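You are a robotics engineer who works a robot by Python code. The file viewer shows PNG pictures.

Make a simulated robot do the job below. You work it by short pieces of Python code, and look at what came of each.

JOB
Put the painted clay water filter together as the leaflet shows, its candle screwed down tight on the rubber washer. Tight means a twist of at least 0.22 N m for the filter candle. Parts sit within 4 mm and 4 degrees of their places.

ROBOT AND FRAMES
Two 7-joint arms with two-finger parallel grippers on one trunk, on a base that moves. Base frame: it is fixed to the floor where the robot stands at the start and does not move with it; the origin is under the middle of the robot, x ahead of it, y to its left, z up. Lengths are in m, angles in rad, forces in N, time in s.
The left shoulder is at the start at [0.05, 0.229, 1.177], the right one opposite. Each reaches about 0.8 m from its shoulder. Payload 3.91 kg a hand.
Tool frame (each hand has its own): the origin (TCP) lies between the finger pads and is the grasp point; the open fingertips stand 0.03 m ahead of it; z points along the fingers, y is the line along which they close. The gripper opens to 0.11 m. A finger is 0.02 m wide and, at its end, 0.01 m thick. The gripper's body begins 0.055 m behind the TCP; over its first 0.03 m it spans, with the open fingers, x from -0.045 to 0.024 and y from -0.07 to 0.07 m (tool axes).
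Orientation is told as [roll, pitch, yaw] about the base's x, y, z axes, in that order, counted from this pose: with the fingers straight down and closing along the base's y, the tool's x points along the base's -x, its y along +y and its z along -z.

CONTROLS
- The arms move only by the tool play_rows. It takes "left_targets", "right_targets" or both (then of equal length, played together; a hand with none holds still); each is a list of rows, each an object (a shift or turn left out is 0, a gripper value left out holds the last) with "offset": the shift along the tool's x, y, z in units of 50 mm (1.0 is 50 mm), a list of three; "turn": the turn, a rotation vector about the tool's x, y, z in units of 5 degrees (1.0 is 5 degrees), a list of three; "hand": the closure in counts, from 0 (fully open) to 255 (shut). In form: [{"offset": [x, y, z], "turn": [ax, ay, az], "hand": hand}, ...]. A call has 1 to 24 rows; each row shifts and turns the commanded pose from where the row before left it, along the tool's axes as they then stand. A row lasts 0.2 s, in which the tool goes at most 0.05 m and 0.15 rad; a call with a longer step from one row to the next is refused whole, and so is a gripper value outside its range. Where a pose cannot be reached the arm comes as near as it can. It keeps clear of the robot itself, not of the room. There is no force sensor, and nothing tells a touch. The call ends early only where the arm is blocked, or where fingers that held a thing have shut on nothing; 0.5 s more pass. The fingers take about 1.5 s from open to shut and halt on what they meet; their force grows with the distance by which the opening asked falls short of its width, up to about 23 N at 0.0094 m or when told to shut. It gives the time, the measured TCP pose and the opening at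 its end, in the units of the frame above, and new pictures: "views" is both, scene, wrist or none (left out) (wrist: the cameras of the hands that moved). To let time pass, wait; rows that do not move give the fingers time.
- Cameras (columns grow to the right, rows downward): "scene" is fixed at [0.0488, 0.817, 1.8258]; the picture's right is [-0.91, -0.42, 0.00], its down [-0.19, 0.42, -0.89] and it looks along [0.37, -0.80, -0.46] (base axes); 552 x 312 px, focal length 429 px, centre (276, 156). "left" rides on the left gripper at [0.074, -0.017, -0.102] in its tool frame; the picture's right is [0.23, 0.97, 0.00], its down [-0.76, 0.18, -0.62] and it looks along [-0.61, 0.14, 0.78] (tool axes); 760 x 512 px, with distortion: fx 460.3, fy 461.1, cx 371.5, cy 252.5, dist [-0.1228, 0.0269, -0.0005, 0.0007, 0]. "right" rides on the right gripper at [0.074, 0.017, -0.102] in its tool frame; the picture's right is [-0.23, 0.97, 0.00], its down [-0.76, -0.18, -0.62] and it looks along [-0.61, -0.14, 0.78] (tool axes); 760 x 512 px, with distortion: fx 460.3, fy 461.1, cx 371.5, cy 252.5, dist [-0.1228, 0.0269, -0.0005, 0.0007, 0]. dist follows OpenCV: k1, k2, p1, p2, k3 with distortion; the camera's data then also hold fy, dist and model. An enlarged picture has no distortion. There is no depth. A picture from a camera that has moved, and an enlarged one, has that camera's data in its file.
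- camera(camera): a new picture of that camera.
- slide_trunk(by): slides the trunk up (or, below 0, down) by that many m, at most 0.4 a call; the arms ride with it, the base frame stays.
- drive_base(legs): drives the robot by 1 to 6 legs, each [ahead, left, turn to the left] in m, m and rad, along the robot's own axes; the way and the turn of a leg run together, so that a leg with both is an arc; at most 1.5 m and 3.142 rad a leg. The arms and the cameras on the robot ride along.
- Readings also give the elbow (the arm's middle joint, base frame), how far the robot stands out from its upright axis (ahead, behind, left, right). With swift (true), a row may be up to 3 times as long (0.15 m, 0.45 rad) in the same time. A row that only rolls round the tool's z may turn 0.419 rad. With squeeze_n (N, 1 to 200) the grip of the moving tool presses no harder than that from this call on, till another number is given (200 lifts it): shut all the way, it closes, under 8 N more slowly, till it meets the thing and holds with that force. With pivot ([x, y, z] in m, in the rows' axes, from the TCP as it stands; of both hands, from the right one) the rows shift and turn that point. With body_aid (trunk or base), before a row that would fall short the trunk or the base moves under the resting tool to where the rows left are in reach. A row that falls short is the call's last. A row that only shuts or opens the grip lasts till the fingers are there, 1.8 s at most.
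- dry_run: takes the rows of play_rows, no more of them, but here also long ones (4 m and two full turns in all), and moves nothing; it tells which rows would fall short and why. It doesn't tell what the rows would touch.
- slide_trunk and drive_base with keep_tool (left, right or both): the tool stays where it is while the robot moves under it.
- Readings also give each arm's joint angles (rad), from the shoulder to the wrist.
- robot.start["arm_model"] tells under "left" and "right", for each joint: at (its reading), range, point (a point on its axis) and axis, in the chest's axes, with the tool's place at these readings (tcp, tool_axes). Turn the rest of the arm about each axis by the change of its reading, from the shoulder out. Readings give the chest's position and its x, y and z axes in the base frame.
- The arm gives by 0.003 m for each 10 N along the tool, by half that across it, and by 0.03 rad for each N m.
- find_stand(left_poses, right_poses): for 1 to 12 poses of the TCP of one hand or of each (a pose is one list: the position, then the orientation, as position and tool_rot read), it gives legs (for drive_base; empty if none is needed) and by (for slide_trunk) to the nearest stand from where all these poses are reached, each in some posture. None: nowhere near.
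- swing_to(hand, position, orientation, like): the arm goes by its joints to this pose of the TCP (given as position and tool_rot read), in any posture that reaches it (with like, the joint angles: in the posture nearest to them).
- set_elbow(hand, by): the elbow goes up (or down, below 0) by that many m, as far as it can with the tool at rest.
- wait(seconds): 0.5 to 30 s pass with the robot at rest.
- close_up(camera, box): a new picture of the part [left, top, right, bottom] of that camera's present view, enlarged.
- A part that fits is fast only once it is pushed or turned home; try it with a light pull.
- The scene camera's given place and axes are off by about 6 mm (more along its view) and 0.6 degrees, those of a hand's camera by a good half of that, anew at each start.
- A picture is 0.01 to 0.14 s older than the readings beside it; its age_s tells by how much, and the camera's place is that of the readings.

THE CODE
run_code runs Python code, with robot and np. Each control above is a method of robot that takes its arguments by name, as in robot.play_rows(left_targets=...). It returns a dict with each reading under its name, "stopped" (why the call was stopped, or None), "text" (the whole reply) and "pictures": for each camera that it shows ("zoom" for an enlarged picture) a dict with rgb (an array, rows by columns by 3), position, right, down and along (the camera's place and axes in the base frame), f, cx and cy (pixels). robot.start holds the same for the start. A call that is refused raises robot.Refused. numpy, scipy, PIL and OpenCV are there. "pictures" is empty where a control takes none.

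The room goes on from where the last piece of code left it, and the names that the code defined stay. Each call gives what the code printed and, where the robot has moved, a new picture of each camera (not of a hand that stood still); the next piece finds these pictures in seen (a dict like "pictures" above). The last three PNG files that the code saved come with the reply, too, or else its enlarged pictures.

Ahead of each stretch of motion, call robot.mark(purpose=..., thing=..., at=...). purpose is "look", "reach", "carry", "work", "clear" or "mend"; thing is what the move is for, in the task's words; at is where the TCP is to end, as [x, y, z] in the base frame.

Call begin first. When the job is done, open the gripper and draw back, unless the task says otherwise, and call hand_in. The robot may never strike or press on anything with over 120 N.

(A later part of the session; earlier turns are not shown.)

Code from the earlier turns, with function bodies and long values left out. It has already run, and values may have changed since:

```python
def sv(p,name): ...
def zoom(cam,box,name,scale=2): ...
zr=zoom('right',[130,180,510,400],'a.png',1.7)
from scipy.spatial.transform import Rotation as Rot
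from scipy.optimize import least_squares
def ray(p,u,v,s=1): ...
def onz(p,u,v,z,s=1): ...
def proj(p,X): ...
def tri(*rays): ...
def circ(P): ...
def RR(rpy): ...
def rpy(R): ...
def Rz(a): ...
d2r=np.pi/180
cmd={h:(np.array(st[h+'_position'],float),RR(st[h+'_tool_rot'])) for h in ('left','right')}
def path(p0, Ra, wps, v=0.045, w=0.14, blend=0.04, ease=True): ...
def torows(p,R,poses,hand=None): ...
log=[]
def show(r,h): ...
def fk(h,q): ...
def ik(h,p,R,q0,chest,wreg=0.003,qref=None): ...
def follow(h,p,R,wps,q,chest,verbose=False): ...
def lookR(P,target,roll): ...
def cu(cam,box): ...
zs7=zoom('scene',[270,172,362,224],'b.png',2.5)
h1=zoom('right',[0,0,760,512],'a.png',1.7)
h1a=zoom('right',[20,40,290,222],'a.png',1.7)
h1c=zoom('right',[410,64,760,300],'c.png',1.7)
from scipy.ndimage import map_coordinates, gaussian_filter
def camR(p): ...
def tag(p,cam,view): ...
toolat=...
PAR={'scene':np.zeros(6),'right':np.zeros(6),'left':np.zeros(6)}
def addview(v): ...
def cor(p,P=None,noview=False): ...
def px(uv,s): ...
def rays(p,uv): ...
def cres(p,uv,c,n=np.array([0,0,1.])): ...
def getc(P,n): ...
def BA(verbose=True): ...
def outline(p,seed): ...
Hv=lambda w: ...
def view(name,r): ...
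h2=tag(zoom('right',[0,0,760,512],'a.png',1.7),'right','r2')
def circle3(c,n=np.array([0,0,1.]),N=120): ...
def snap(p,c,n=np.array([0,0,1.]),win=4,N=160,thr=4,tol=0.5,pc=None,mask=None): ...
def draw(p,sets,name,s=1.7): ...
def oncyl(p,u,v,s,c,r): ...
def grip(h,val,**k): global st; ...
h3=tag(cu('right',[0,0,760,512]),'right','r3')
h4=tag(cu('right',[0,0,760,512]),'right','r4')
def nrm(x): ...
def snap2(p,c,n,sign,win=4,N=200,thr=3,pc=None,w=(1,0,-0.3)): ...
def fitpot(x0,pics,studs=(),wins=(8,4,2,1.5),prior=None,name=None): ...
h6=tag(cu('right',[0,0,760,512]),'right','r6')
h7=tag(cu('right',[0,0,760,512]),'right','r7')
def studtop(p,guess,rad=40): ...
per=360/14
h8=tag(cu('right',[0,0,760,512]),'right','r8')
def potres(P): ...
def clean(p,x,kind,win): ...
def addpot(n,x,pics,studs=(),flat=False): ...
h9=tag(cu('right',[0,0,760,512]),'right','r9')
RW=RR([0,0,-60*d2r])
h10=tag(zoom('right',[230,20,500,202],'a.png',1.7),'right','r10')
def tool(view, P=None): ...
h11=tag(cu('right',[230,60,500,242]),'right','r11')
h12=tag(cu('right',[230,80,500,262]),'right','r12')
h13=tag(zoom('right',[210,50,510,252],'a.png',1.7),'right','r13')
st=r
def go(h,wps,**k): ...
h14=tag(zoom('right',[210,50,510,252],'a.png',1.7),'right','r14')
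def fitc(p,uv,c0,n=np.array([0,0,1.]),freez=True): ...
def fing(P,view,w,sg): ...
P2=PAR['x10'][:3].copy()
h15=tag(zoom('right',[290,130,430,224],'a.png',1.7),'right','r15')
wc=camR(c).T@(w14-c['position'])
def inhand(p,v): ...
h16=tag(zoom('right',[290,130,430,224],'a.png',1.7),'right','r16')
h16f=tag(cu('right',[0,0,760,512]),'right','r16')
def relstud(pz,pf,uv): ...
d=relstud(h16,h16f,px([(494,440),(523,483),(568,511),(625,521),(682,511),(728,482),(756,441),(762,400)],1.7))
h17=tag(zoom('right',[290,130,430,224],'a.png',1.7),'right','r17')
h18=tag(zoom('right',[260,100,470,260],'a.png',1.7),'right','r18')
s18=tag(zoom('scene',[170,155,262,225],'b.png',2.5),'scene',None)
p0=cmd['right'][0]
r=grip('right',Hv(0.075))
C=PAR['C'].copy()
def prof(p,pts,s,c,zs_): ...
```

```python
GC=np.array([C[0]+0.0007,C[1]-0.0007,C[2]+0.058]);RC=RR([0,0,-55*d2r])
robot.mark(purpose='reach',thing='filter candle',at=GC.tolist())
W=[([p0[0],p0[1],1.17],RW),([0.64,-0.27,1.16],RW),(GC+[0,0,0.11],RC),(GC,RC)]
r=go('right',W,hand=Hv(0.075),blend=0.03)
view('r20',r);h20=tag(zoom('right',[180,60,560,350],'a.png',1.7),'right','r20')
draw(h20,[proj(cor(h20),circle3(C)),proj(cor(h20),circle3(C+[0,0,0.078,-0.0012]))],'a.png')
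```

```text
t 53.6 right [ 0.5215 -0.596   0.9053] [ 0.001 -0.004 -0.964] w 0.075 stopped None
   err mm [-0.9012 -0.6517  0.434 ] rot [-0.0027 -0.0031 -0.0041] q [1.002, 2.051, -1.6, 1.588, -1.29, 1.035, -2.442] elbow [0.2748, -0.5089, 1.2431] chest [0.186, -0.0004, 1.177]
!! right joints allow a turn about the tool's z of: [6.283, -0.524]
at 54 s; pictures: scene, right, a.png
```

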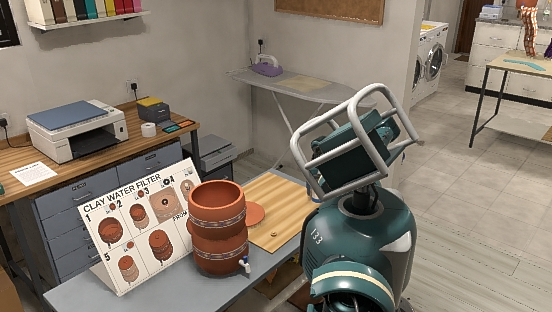

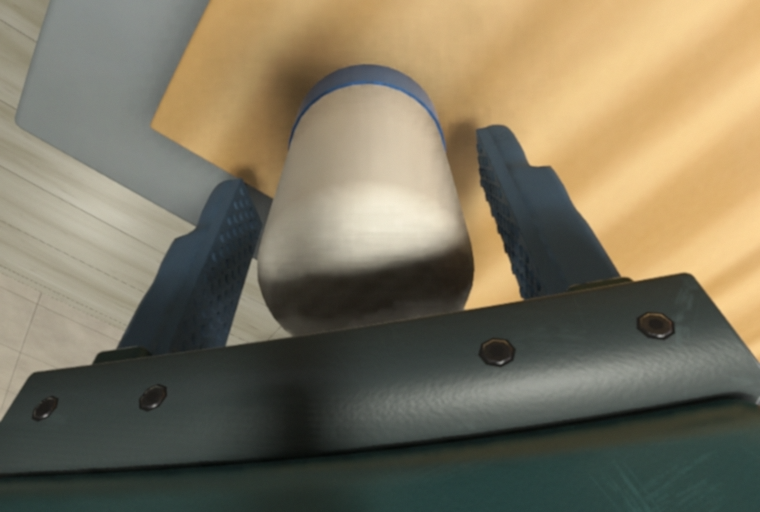

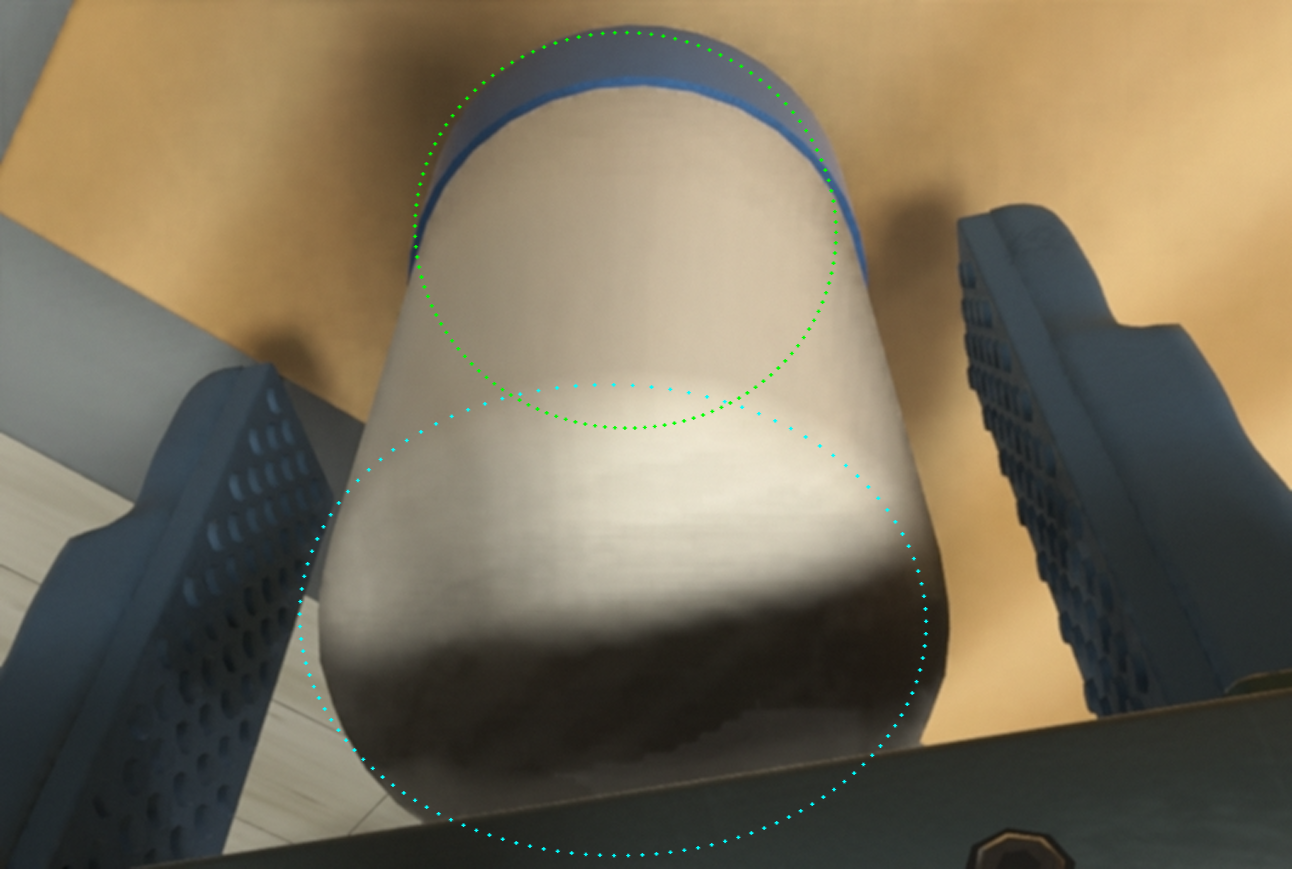

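```python
VS=(('r0',zr),('r1',h1),('r2',h2),('r3',h3),('r4',h4),('r6',h6),('r7',h7),('r8',h8),('r9',h9),('r10',h10),('r11',h11),('r12',h12),('r13',h13),('r14',h14),('r15',h15),('r16',h16),('r17',h17),('r18',h18),('r20',h20))
CTm=Rot.from_matrix([toolat[v][1].T@camR(p) for v,p in VS]).mean().as_matrix();om=np.mean([toolat[v][1].T@(p['position']-toolat[v][0]) for v,p in VS],0)
CTc=CTm@Rot.from_rotvec(PAR['right'][3:]).as_matrix();oc=om+CTm@PAR['right'][:3];print(om,oc)
def tcam(p,o=None):
    q=dict(p);q['position']=ocam if o is None else o;q['right'],q['down'],q['along']=CTc.T;return q
FO=[(zr,(238,94),1,-1,.11),(zr,(317,243),-1,-1,.11),(h1c,(417,241),1,1,.11),(h1c,(418,435),-1,1,.11),(h11,(1052,361),1,1,.0600),(h11,(175,546),1,-1,.0600),(h11,(266,762),-1,-1,.0600),(h20,(272,363),1,-1,.075),(h20,(957,220),1,1,.075)]
s=least_squares(lambda y:np.concatenate([(proj(tcam(p,y[:3]),[sx*y[3],sy*(w/2+y[4]),0.03])[0]-px(uv,1.7))/p['f']*150 for p,uv,sx,sy,w in FO]+[[(y[2]-oc[2])*200]]),np.r_[oc,0.01,0.0005],x_scale=0.001)
print(s.x,s.fun);ocam=s.x[:3]
print('washer in finger frame',ocam+CTc@wc)
def candle_model(y):
    n=np.array([y[3],y[4],-1.]);n/=np.linalg.norm(n);return y[:3],n
def lsnap(p,uvs,nns,win,w,thr=1.5):
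    im=gaussian_filter(p['rgb'].astype(float),(0.8,0.8,0));s=np.arange(-win,win+.01,0.1);out=[]
    for a,b in zip(uvs,nns):
        q=a+np.outer(s,b);f=lambda q:np.stack([map_coordinates(im[...,k],[q[:,1],q[:,0]],order=1,mode='nearest') for k in range(3)],1)
        g=f(q+.5*b)-f(q-.5*b);g=gaussian_filter(np.linalg.norm(g,axis=1) if w is None else g@np.array(w),5);i=g.argmax()
        if g[i]>thr and 3<i<len(s)-4:out.append(q[i])
    return np.array(out)
CG=dict(r=0.026,rb=0.0272,hb=0.016)
def fitcandle(p,y0,wins=(14,5,3),name=None,free=False):
    c=tcam(p);y=np.r_[y0[:5],CG['hb'],CG['rb']];az0=np.arctan2(ocam[1],ocam[0])
    for win in wins:
        b,n=candle_model(y);e=lambda a:np.c_[np.cos(a),np.sin(a),(np.cos(a)*n[0]+np.sin(a)*n[1])]
        aa=az0+np.linspace(-1.2,1.2,40)
        def arc(h,r,w,win):
            u=proj(c,b+h*n+r*e(aa));nn=proj(c,b+h*n+(r+1e-3)*e(aa))-u;return lsnap(p,u,nn/np.linalg.norm(nn,axis=1)[:,None],win,w)
        A=arc(0,y[6],(1,0,-1),win);B=arc(y[5],CG['r'],(-1,0,0),win);S=[]
        for sg in(1,-1):
            v=ocam-b;v=v-(v@n)*n;a=np.arctan2(v[1],v[0])+sg*np.arccos(CG['r']/np.linalg.norm(v))
            u=proj(c,b+np.outer(np.linspace(0.028,0.07,20),n)+CG['r']*e(np.array([a])));S+=list(lsnap(p,u,np.tile([sg,0.],(20,1)),win,None))
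        S=np.array(S)
        def f(y):
            b,n=candle_model(y);m=np.cross(rays(c,S),n);m/=np.linalg.norm(m,axis=1)[:,None]
            return np.r_[cres(c,A,np.r_[b,y[6]],n),cres(c,B,np.r_[b+y[5]*n,CG['r']],n),(abs(m@(b-ocam))-CG['r'])*p['f']/0.13,(y[5:]-[CG['hb'],CG['rb']])/(0.003 if free else 1e-5)]/0.5
        s=least_squares(f,y,x_scale=0.001,loss='soft_l1');y=s.x
    print('candle base in tool mm',y[:3]*1000,'tilt deg',y[3:5]/d2r,y[5:],'med',np.median(abs(s.fun)),len(A),len(B),len(S))
    if name:draw(p,[A,B,S],name)
    return y
y20=fitcandle(h20,np.array([0.001,0.002,0.058,0,0]),name='a.png',free=True)
```

```text
[ 0.0744  0.0161 -0.1029] [ 0.0724  0.0195 -0.1021]
[ 0.0726  0.0199 -0.1018  0.0097  0.0007] [-0.0442 -0.0314  0.2903  0.1226 -0.0371 -0.159  -0.039  -0.8799 -0.0476  0.2186 -0.1515  0.2572  0.1049  0.7151  0.0353 -0.0033 -0.0662 -0.1718  0.0753]
washer in finger frame [ 0.0012 -0.0002  0.0251]
candle base in tool mm [ 1.8162  1.9559 58.6872] tilt deg [-0.2848  0.1442] [0.0179 0.027 ] med 0.24341050275635134 40 40 39
at 54 s; pictures: a.png
```

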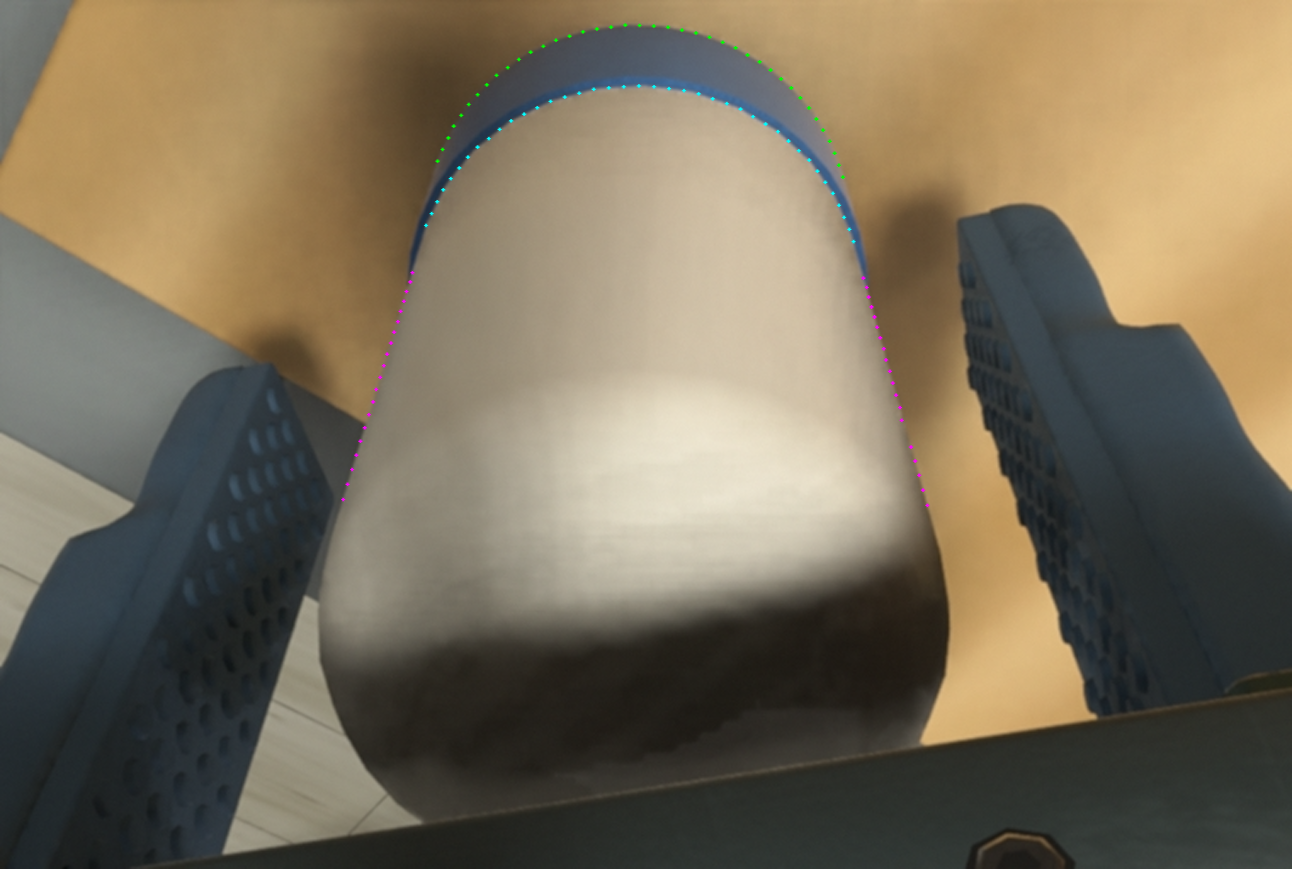

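```python
CG.update(hb=y20[5],rb=y20[6])
p0,Rc=cmd['right'];p1=p0+Rc@np.array([0.0014,0.0018,0])
rows=torows(p0,Rc,[(p1,Rc)],255)+[{'hand':255}]*3
r=robot.play_rows(right_targets=rows,squeeze_n=200);cmd['right']=(p1,Rc);show(r,'right');log.append(r)
CB=[180,50,560,340]
view('r21',r);h21=tag(cu('right',CB),'right','r21');y21=fitcandle(h21,np.array([0,0,0.0587,0,0]),name='a.png')
yawS=40
W=[(p1+[0,0,0.10],Rc),([0.60,-0.36,1.17],RR([0,0,-5*d2r])),([P2[0]+0.001,P2[1]-0.001,1.20],RR([0,0,yawS*d2r])),([P2[0]+0.001,P2[1]-0.001,1.092],RR([0,0,yawS*d2r]))]
go('right',W,dry=True,blend=0.03)
print([np.round(a,3).tolist() for a,_ in path(p1,Rc,W,blend=0.03)])
```

```text
t 54.8 right [ 0.5212 -0.592   0.9068] [ 0.    -0.004 -0.963] w 0.0509 stopped None
   err mm [-1.8727  1.1691  1.934 ] rot [-0.0033 -0.0023 -0.0031] q [0.997, 2.053, -1.597, 1.6, -1.295, 1.033, -2.431] elbow [0.279, -0.5073, 1.241] chest [0.1861, -0.0004, 1.177]
candle base in tool mm [-1.1266 -0.2354 61.0022] tilt deg [-0.8042 -0.6393] [0.0179 0.027 ] med 0.772229506273099 40 40 38
19 rows every row is in reach
[[0.523, -0.593, 0.922], [0.523, -0.593, 0.957], [0.525, -0.589, 0.999], [0.534, -0.561, 1.027], [0.545, -0.527, 1.052], [0.556, -0.492, 1.076], [0.568, -0.458, 1.101], [0.579, -0.423, 1.125], [0.59, -0.389, 1.15], [0.603, -0.353, 1.169], [0.619, -0.313, 1.176], [0.635, -0.272, 1.181], [0.65, -0.232, 1.186], [0.666, -0.191, 1.191], [0.682, -0.151, 1.196], [0.693, -0.124, 1.185], [0.694, -0.121, 1.145], [0.694, -0.121, 1.11], [0.694, -0.121, 1.092]]
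at 55 s; pictures: scene, right, a.png
```

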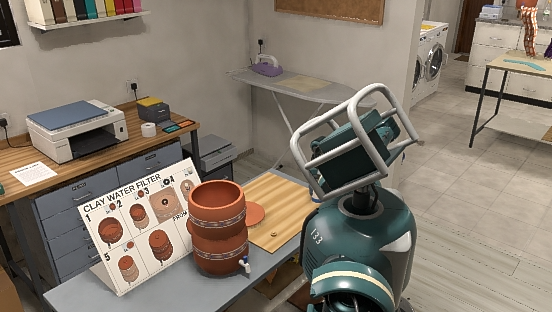

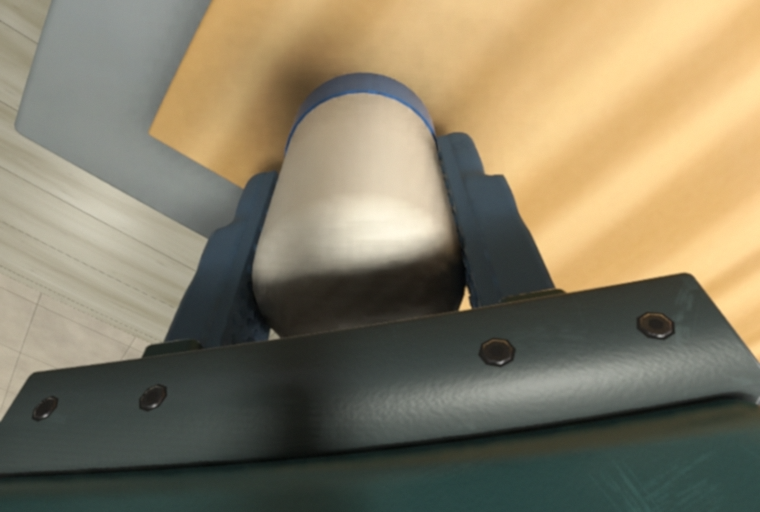

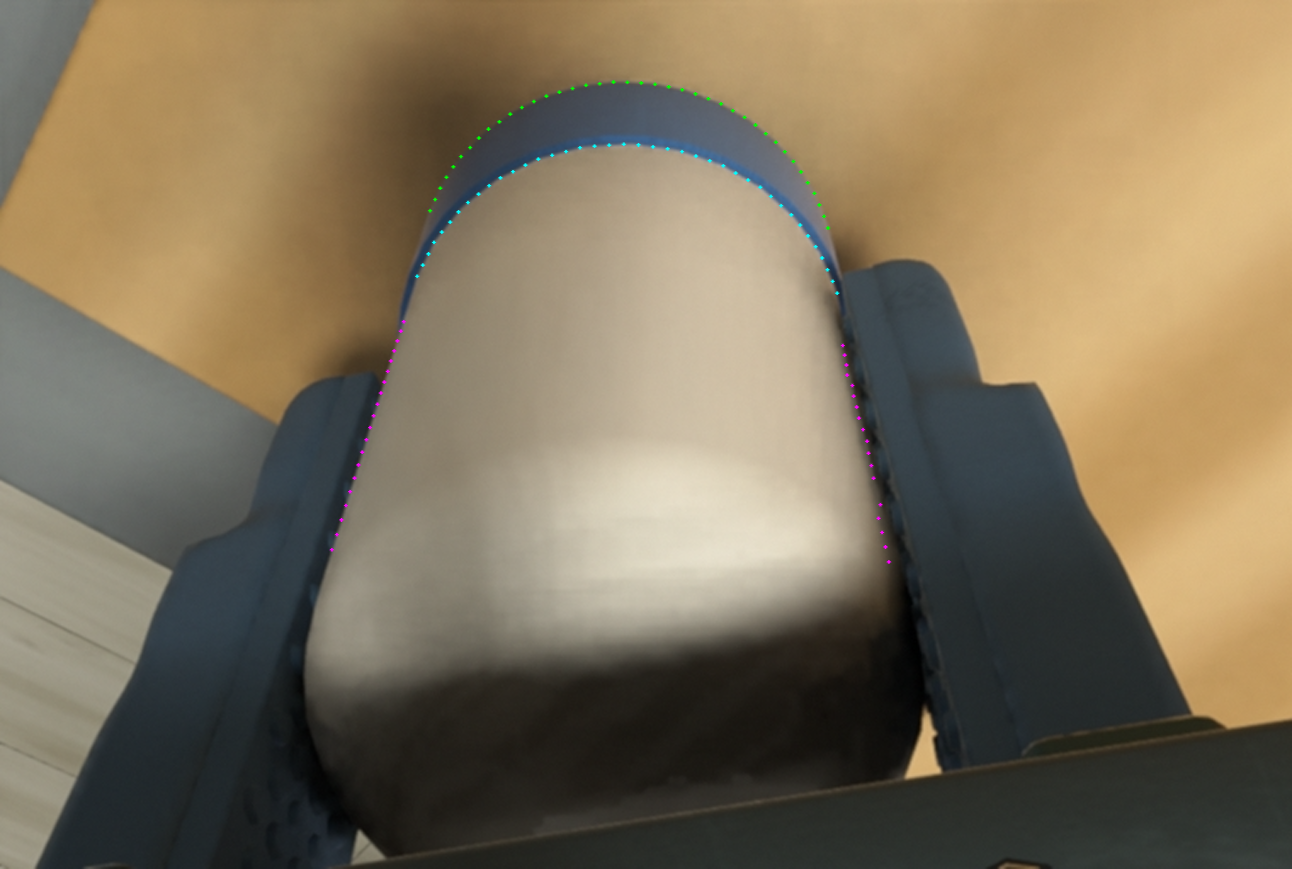

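```python
def fitcandle(p,y0,wins=(10,4,3),name=None,sz=0.001,st=0.003):
    c=tcam(p);y=np.array(y0[:5],float);az0=np.arctan2(ocam[1],ocam[0])
    for win in wins:
        b,n=candle_model(y);e=lambda a:np.c_[np.cos(a),np.sin(a),(np.cos(a)*n[0]+np.sin(a)*n[1])]
        aa=az0+np.linspace(-1.25,1.25,50)
        def arc(h,r,w,win):
            u=proj(c,b+h*n+r*e(aa));nn=proj(c,b+h*n+(r+1e-3)*e(aa))-u;return lsnap(p,u,nn/np.linalg.norm(nn,axis=1)[:,None],win,w)
        A=arc(0,CG['rb'],(1,0,-1),win);B=arc(CG['hb'],CG['r'],(-1,0,0),win)
        v=ocam-b;v=v-(v@n)*n;a=np.arctan2(v[1],v[0])-np.arccos(CG['r']/np.linalg.norm(v))
        u=proj(c,b+np.outer(np.linspace(0.028,0.07,20),n)+CG['r']*e(np.array([a])));S=lsnap(p,u,np.tile([-1,0.],(20,1)),win,None)
        def f(y):
            b,n=candle_model(y);m=np.cross(rays(c,S),n);m/=np.linalg.norm(m,axis=1)[:,None]
            return np.r_[cres(c,A,np.r_[b,CG['rb']],n)/.5,cres(c,B,np.r_[b+CG['hb']*n,CG['r']],n)/.5,(abs(m@(b-ocam))-CG['r'])*p['f']/0.13,(y[2:]-y0[2:5])/[sz,st,st]]
        s=least_squares(f,y,x_scale=0.001,loss='soft_l1');y=s.x
    print('candle base in tool mm',y[:3]*1000,'tilt deg',y[3:5]/d2r,'med',np.median(abs(s.fun)),len(A),len(B),len(S))
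    if name:draw(p,[A,B,S],name)
    return y
fitcandle(h20,y20)
y21=fitcandle(h21,np.array([-0.001,0,0.060,-0.003,0]))
RS=RR([0,0,yawS*d2r]);T=np.array([P2[0]+0.0005,P2[1]-0.0005,1.0855])-RS@np.r_[y21[:2],0]
robot.mark(purpose='carry',thing='filter candle',at=[T[0],T[1],1.075])
W=[(p1+[0,0,0.10],Rc),([0.60,-0.36,1.185],RR([0,0,-5*d2r])),([T[0],T[1],1.205],RS),(T,RS)]
r=go('right',W,hand=255,blend=0.03)
view('r22',r);h22=tag(cu('right',CB),'right','r22');h22f=tag(cu('right',[0,0,760,512]),'right','r22')
y22=fitcandle(h22,y21,name='a.png')
draw(h22f,[proj(cor(h22f),circle3(np.r_[P2,rr],N=300)) for rr in PAR['U'][3:]],'b.png')
```

```text
candle base in tool mm [ 1.8278  1.951  58.6275] tilt deg [-0.2768  0.1644] med 0.247984705440138 49 50 20
candle base in tool mm [-0.5978 -0.1423 58.5634] tilt deg [-0.2424  0.0951] med 0.21465180108451848 48 50 20
t 59.7 right [ 0.6946 -0.1192  1.086 ] [-0.003 -0.002  0.696] w 0.0509 stopped None
   err mm [1.606  1.6498 0.5   ] rot [-0.001  -0.0035 -0.0021] q [-0.838, 2.325, 0.902, 1.768, -1.117, 1.401, -2.81] elbow [0.5229, -0.3622, 1.3159] chest [0.1861, 0.0007, 1.1762]
!! right joints allow a turn about the tool's z of: [5.934, -0.175]
candle base in tool mm [-1.6471 -0.8077 64.9955] tilt deg [-0.0094  0.1095] med 0.7039186177398621 13 36 20
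at 60 s; pictures: scene, right, a.png, b.png
```

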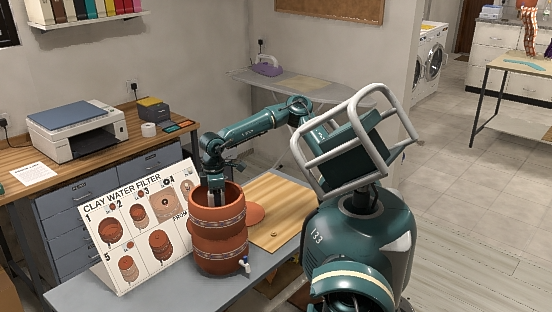

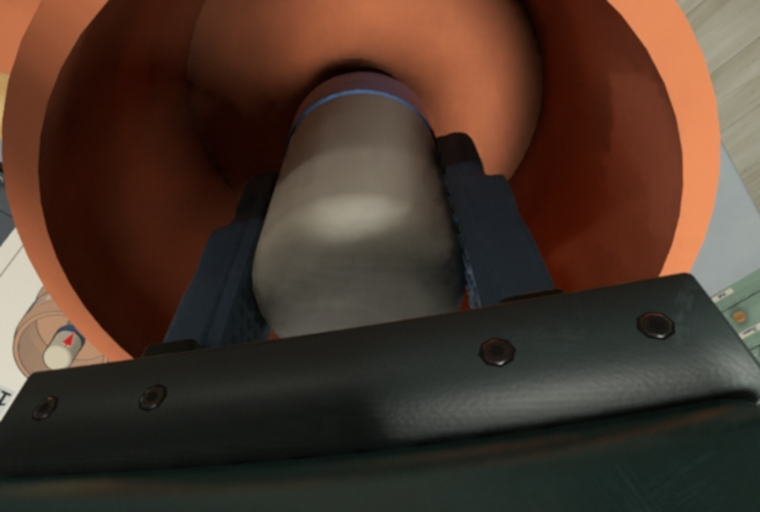

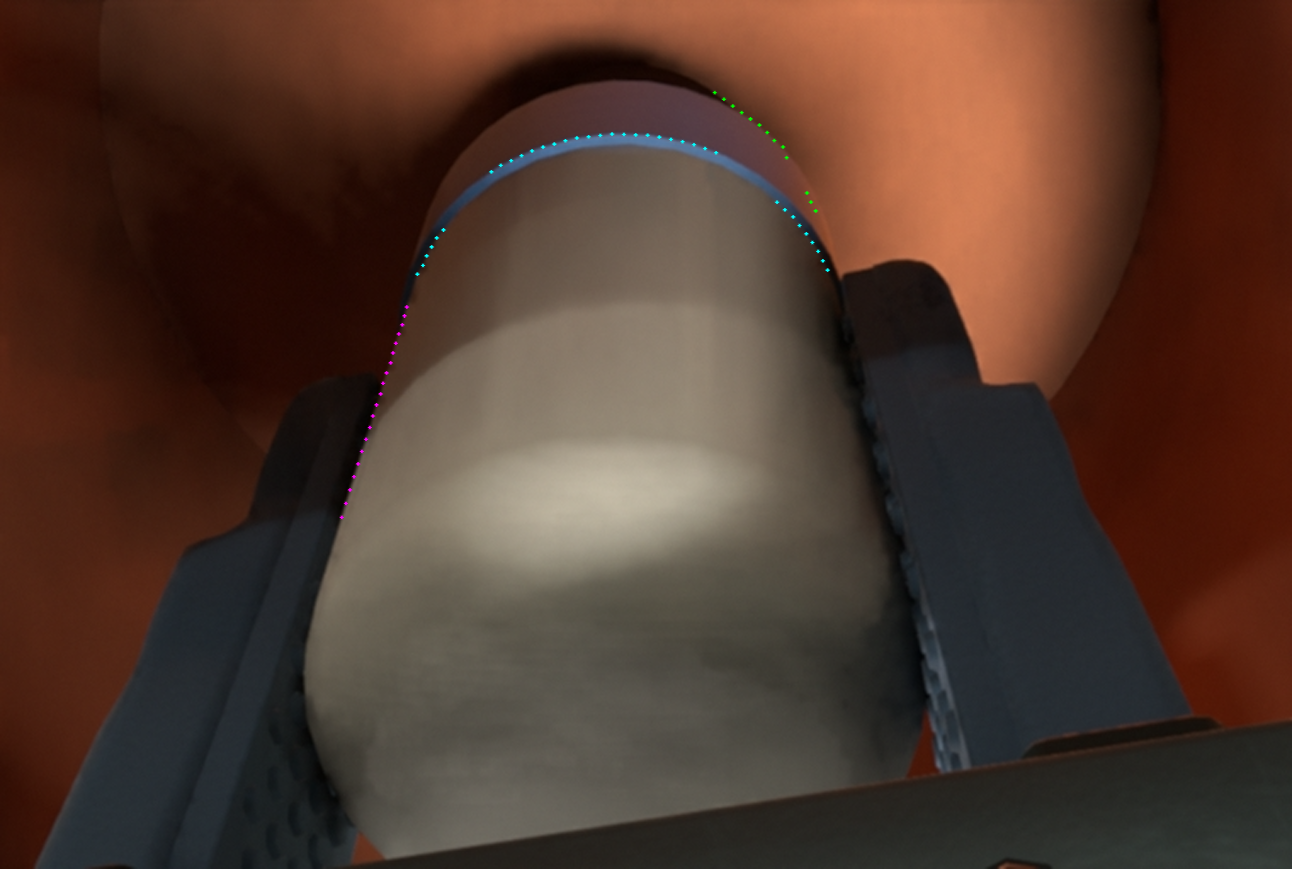

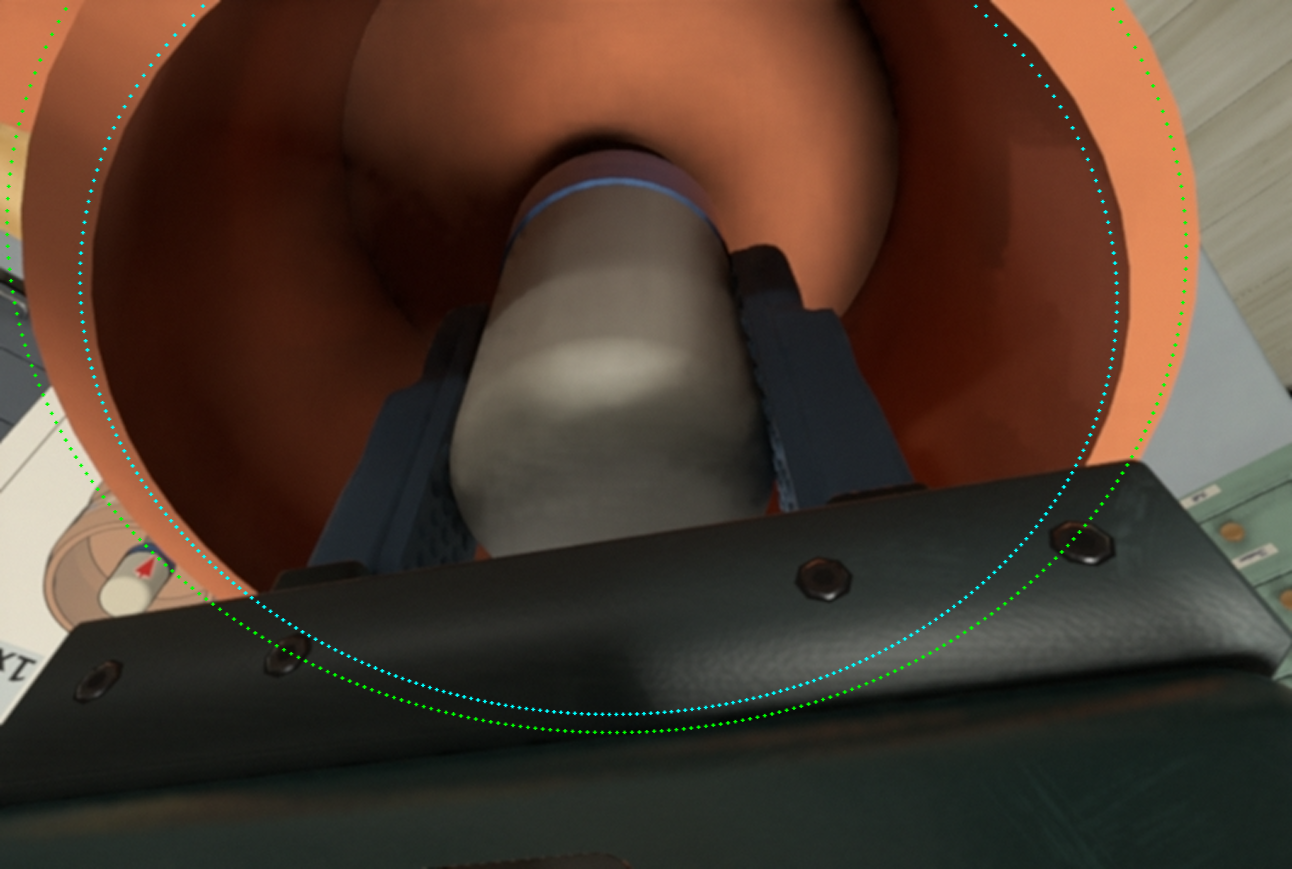

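```python
ZZ=np.array([0,0,1.])
def potrel(pf,yb=None,name=None):
    yb=y21 if yb is None else yb
    cf=cor(pf,noview=True);y=P2.copy()
    for win in (16,4,2):
        E=[(snap2(pf,np.r_[y,rr],ZZ,sg,win=win,N=700,thr=6,pc=cf,w=(1,-0.5,0)),rr) for rr,sg in ((PAR['U'][4],1),(PAR['U'][3],-1))]
        E=[(e[e[:,1]<(622-(e[:,0]*1.7-78)*0.153)/1.7-8],rr) for e,rr in E if len(e)]
        s=least_squares(lambda y:np.concatenate([cres(cf,e,np.r_[y,rr])/0.5 for e,rr in E if len(e)]),y,x_scale=0.001,loss='soft_l1');y=s.x
    Rt=camR(cf)@CTc.T;t=cf['position']-Rt@ocam;b=t+Rt@yb[:3]
    d=y-[0,0,0.085]-b
    print('n',[len(e) for e,_ in E],'med',round(np.median(abs(s.fun)),2),'stud top - candle base mm',np.round(d*1000,2),'tcp-rim',np.round((t-y)*1000,2),'tool z',Rt[:,2])
    if name:draw(pf,[e for e,_ in E],name)
    return d
d=potrel(h22f)
s22=tag(zoom('scene',[170,155,262,225],'b.png',2.5),'scene',None)
x22=fitpot(PAR['x10'],[s22],prior=np.array([.002,.002,.0001,.2,.2]),wins=(4,2,1.5))
```

```text
n [265, 142] med 0.39 stud top - candle base mm [-1.14 -0.15 -8.04] tcp-rim [  0.57  -0.17 -18.39] tool z [ 0.0003  0.0008 -1.    ]
pot [ 0.693  -0.1201  1.1042] tilt deg [ 0.0672 -0.029 ] sd [0.0972 0.1318 0.0969 0.5621 0.4824] med 0.23825727372105648 [148, 161] stud res []
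at 60 s; pictures: b.png
```

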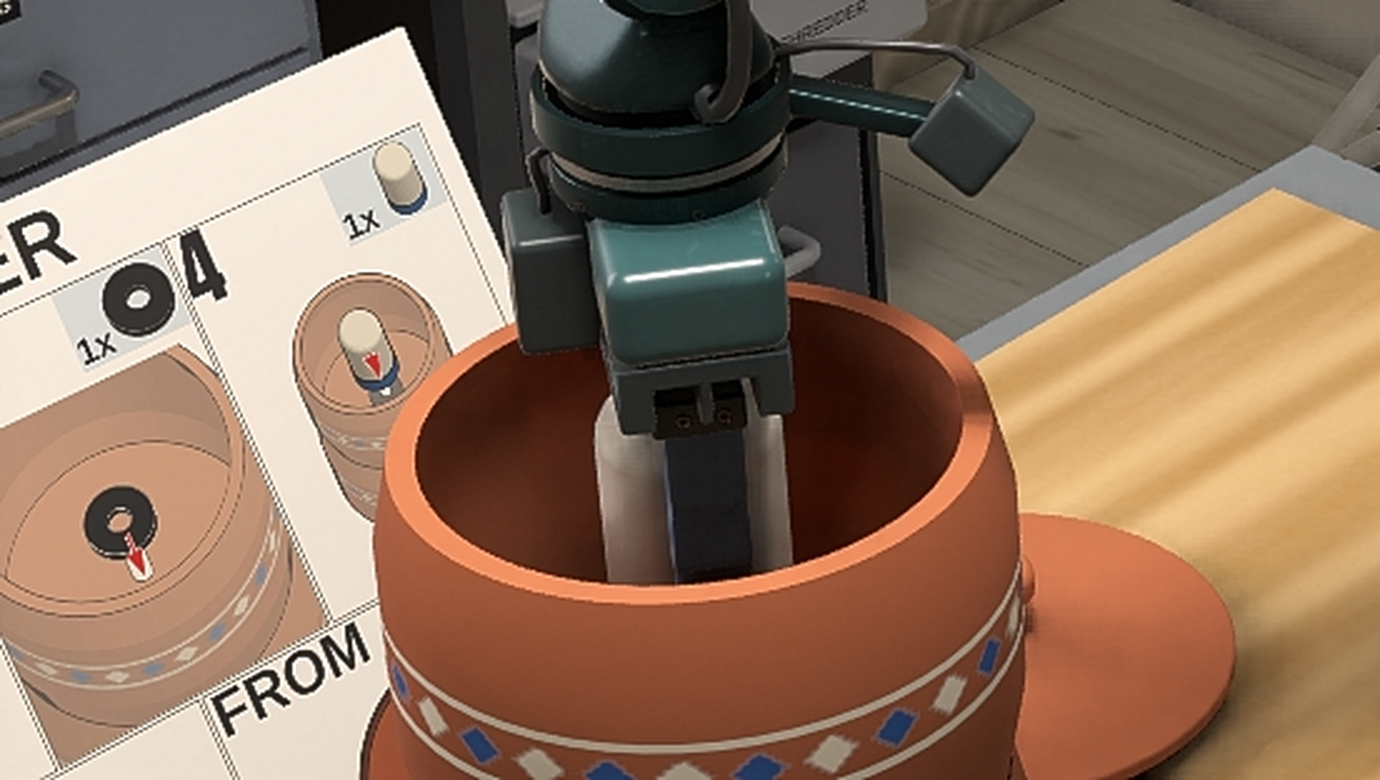

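```python
def look(name=None):
    pf=tag(cu('right',[0,0,760,512]),'right',None);return potrel(pf,name=name)
p0=cmd['right'][0]
r=go('right',[(p0+[-0.0006,0,-0.0072],RS)],hand=255,v=0.005);d=look()
if np.hypot(d[0],d[1])<0.0016:
    p0=cmd['right'][0];k=0.5 if np.hypot(d[0],d[1])>0.0005 else 0
    r=go('right',[(p0+[k*d[0],k*d[1],-0.001],RS),(p0+[k*d[0],k*d[1],d[2]-0.004],RS)],hand=255,v=0.003);d=look()
h23=tag(zoom('right',CB,'a.png',1.7),'right',None)
```

```text
t 60.7 right [ 0.6913 -0.1196  1.079 ] [-0.003 -0.002  0.696] w 0.0509 stopped None
   err mm [-1.094   1.2498  0.7   ] rot [-0.001  -0.0035 -0.0021] q [-0.846, 2.323, 0.895, 1.78, -1.126, 1.386, -2.803] elbow [0.5257, -0.368, 1.3184] chest [0.1861, 0.0007, 1.1762]
!! right joints allow a turn about the tool's z of: [5.934, -0.175]
n [253, 113] med 0.42 stud top - candle base mm [-0.24 -0.36 -1.38] tcp-rim [ -0.46   0.13 -25.05] tool z [ 0.0026 -0.0008 -1.    ]
t 61.9 right [ 0.6939 -0.1177  1.0737] [-0.003 -0.002  0.696] w 0.0509 stopped None
   err mm [1.506  3.1498 0.785 ] rot [-0.001  -0.0035 -0.0021] q [-0.855, 2.325, 0.89, 1.782, -1.133, 1.374, -2.801] elbow [0.5252, -0.3661, 1.3133] chest [0.1861, 0.0007, 1.1762]
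!! right joints allow a turn about the tool's z of: [5.934, -0.175]
n [240, 93] med 0.4 stud top - candle base mm [-0.66 -0.53  3.84] tcp-rim [  0.03   0.22 -30.28] tool z [ 0.0013  0.0007 -1.    ]
at 62 s; pictures: scene, right, a.png
```

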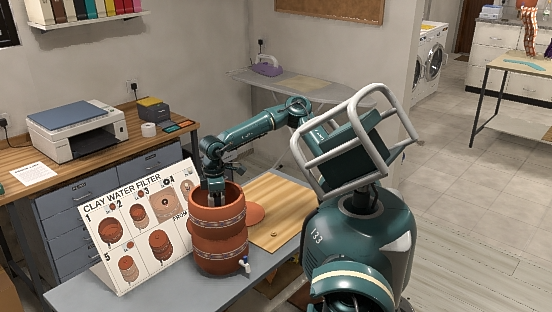

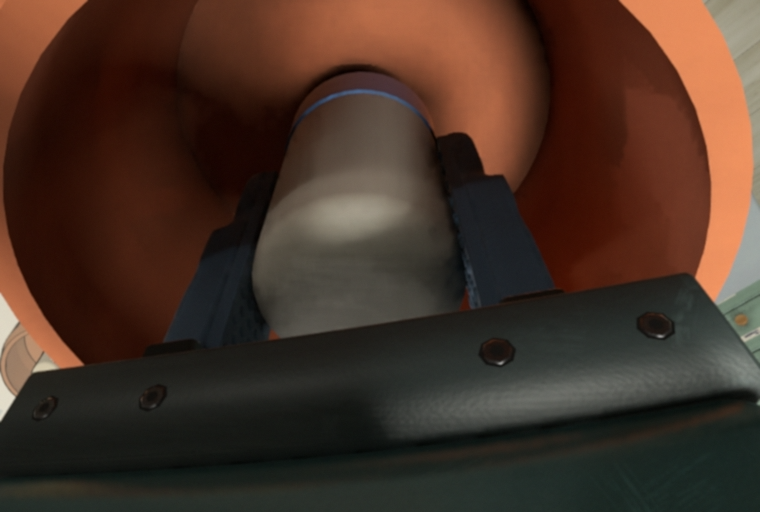

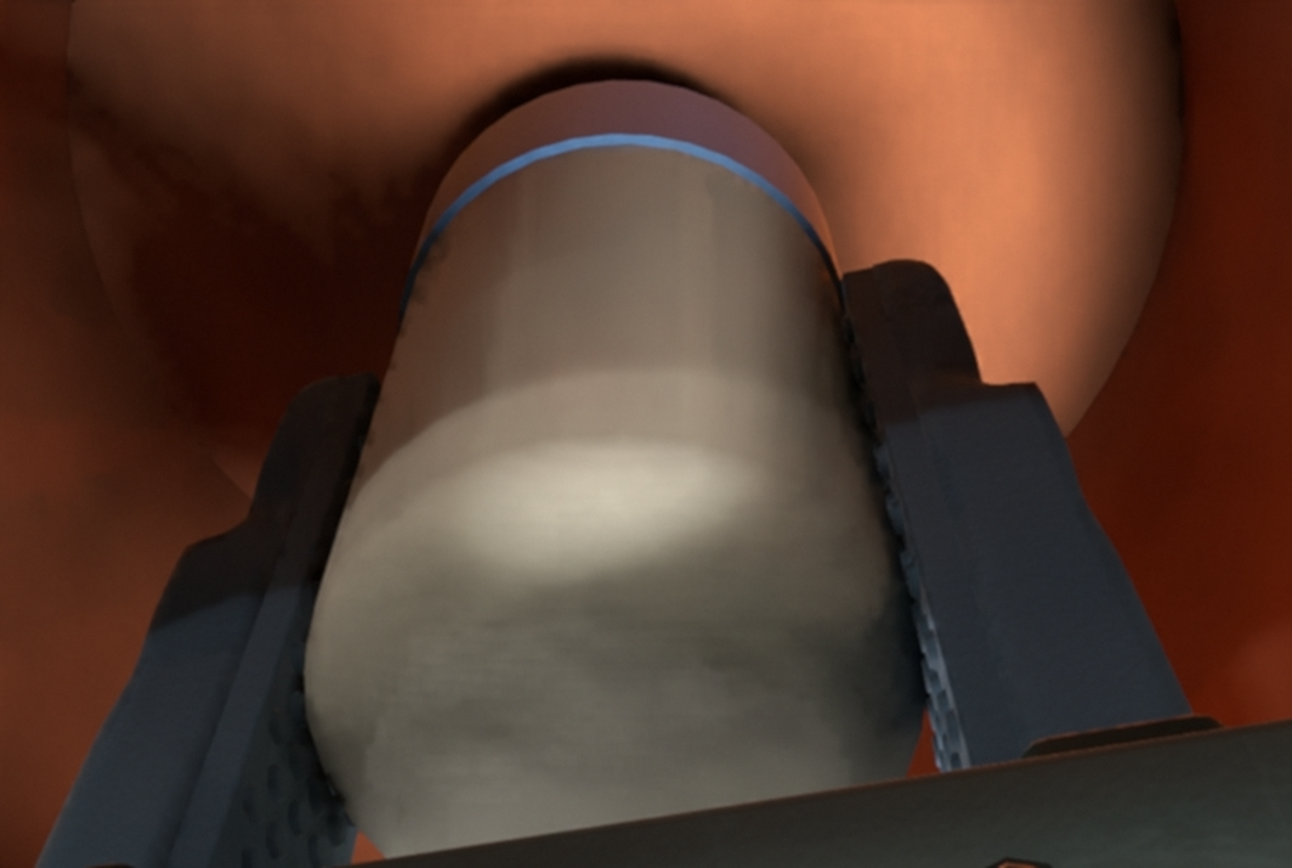

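```python
def ringpos(p):
    a=p['rgb'].astype(float);b=np.clip(a[...,2]-a[...,0]-15,0,None);out=[]
    for c0 in (290,365,440):
        col=b[55:130,c0-5:c0+5].mean(1);col=np.clip(col-0.4*col.max(),0,None);out.append(55+(col*np.arange(75)).sum()/col.sum())
    return np.round(out,2)
print(ringpos(h22),ringpos(h23),'px per mm slip',(proj(tcam(h23),[0.026,0.007,0.0396])-proj(tcam(h23),[0.026,0.007,0.0406]))[0])
zref=cmd['right'][0][2]+d[2]   # commanded z at which the candle base is level with the stud top
def state(name=None):
    d=look();p=tag(cu('right',CB),'right',None)
    print('   depth cmd %.2f actual %.2f'%((zref-cmd['right'][0][2])*1000,d[2]*1000),'ring',ringpos(p))
    if name:draw(p,[],name)
    return d
for i in range(3):
    p0=cmd['right'][0]
    r=go('right',[(p0+[-0.0002*(i==0),-0.0002*(i==0),-0.004],RS)],hand=255,v=0.004);d=state('a.png')
    if (zref-cmd['right'][0][2])-d[2]>0.0008 or abs(ringpos(cu('right',CB))[1]-ringpos(h23)[1])>1.2:break
```

```text
[103.23  81.52 101.98] [103.35  81.55 102.  ] px per mm slip [-0.0654  1.8963]
t 62.8 right [ 0.6926 -0.1198  1.0713] [-0.003 -0.002  0.696] w 0.0509 stopped None
   err mm [0.406  1.2498 2.385 ] rot [-0.001  -0.0035 -0.0021] q [-0.857, 2.318, 0.885, 1.791, -1.14, 1.367, -2.8] elbow [0.5261, -0.3643, 1.3115] chest [0.1861, 0.0007, 1.1762]
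!! right joints allow a turn about the tool's z of: [5.934, -0.175]
n [235, 85] med 0.42 stud top - candle base mm [0.13 0.62 7.19] tcp-rim [ -0.83  -0.98 -33.63] tool z [ 0.0026  0.0013 -1.    ]
   depth cmd 7.84 actual 7.19 ring [103.29  81.56 101.94]
t 63.6 right [ 0.6929 -0.1204  1.067 ] [-0.001 -0.002  0.696] w 0.0509 stopped None
   err mm [0.706  0.6498 2.085 ] rot [ 0.0005 -0.0022 -0.0021] q [-0.864, 2.32, 0.881, 1.791, -1.143, 1.358, -2.8] elbow [0.5247, -0.3691, 1.3127] chest [0.1859, 0.0007, 1.1762]
!! right joints allow a turn about the tool's z of: [5.934, -0.175]
n [182, 35] med 0.38 stud top - candle base mm [-0.1   0.01 10.6 ] tcp-rim [ -0.5   -0.39 -37.04] tool z [ 0.0008  0.0018 -1.    ]
   depth cmd 11.84 actual 10.60 ring [103.42  81.71 101.98]
at 64 s; pictures: scene, right, a.png
```

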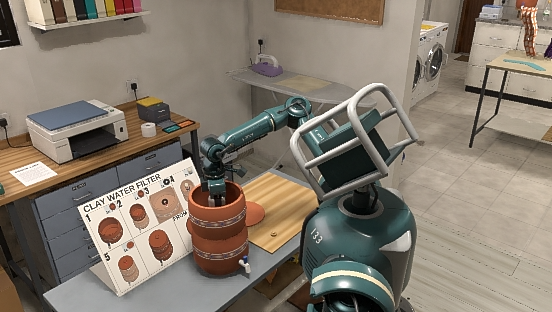

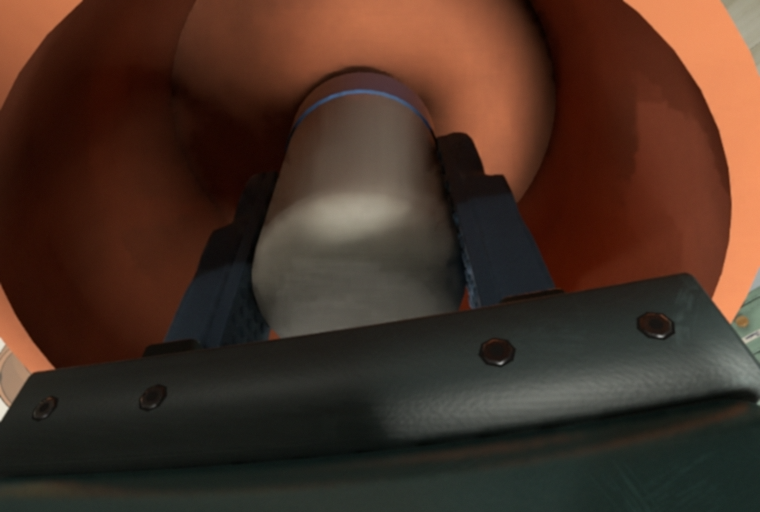

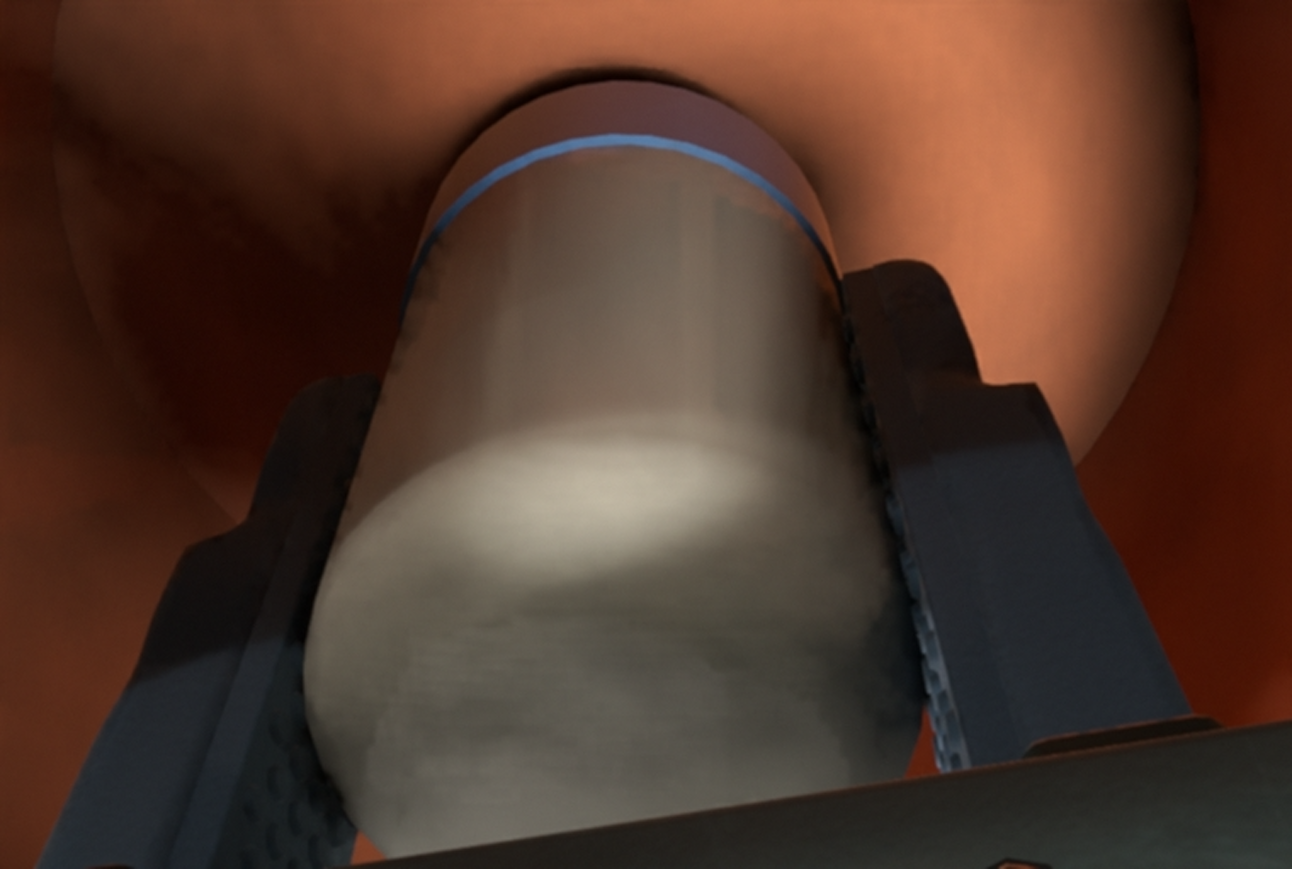

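```python
SB=[160,170,280,280]
def phase(p,c,r,dz):
    a=np.linspace(124-2*per,124+2*per,400)*d2r;X=c[:3]+np.c_[r*np.cos(a),r*np.sin(a),0*a+dz];uv=proj(cor(p),X)
    im=p['rgb'].astype(float);v=map_coordinates((im[...,2]-im[...,0])/(im.sum(2)+10),[uv[:,1],uv[:,0]],order=1);v=np.clip(v-0.05,0,None)
    return np.angle((v*np.hanning(400)*np.exp(14j*a)).sum())/14/d2r
def pots(name=None):
    p=tag(cu('scene',[170,170,270,230]),'scene',None);q=tag(cu('scene',[170,225,270,280]),'scene',None)
    x=fitpot(PAR['x10'],[p],prior=np.array([.002,.002,.0001,.2,.2]),wins=(5,2,1.5))
    print('   phase upper %.2f lower %.2f'%(phase(p,x,0.0893,-0.0525),phase(q,PAR['L'],0.0925,-0.056)))
    if name:zoom('scene',[150,140,300,285],name,2.5)
    return x
pots()
yaw=yawS*d2r;axis=cmd['right'][0]+cmd['right'][1]@np.r_[y21[:2],0]
def screw(deg,dz,step=0.25,hand=255,kw={},yb=None):
    global yaw,axis,st
    yb=y21 if yb is None else yb
    n=max(1,int(np.ceil(abs(deg*d2r)/step)));ps=[]
    for i in range(1,n+1):
        Q=RR([0,0,yaw-deg*d2r*i/n]);ps.append((axis+[0,0,dz*i/n]-Q@np.r_[yb[:2],0],Q))
    rows=torows(*cmd['right'],ps,hand)
    t=robot.dry_run(right_targets=rows)['text'];assert 'every row is in reach' in t,t
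    r=robot.play_rows(right_targets=rows,**kw);cmd['right']=ps[-1];yaw-=deg*d2r;axis=axis+[0,0,dz];st=r;log.append(r);show(r,'right')
    for l in r['text'].split('\n'):
        if any(w in l for w in('reach','block','nothing','allow','short')):print('!!',l)
    return r
robot.mark(purpose='work',thing='filter candle',at=[axis[0],axis[1],1.062])
r=screw(90,-0.0015,step=0.145);state('a.png');pots('b.png')
```

```text
pot [ 0.6929 -0.1206  1.1043] tilt deg [ 0.0575 -0.041 ] sd [0.0923 0.1258 0.0934 0.479  0.4095] med 0.24601966504570222 [157, 161] stud res []
   phase upper 3.10 lower 3.22
t 66.2 right [ 0.6929 -0.119   1.0661] [ 0.    -0.002 -0.88 ] w 0.0509 stopped None
   err mm [0.4318 1.2251 2.685 ] rot [-0.0015 -0.0013 -0.0073] q [-0.731, 2.419, 0.679, 1.789, -1.016, 1.239, -1.29] elbow [0.5181, -0.3448, 1.3426] chest [0.1856, -0.0007, 1.1768]
!! right joints allow a turn about the tool's z of: [4.363, -1.745]
n [178, 34] med 0.37 stud top - candle base mm [ 0.01  0.07 11.03] tcp-rim [ -0.4    0.54 -37.47] tool z [ 0.002 -0.001 -1.   ]
   depth cmd 13.34 actual 11.03 ring [103.58  81.41 101.96]
pot [ 0.6929 -0.1205  1.1043] tilt deg [ 0.0538 -0.0434] sd [0.0933 0.1304 0.0922 0.5435 0.5884] med 0.24802832052705168 [142, 147] stud res []
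   phase upper 3.09 lower 3.20
at 66 s; pictures: scene, right, a.png, b.png
```

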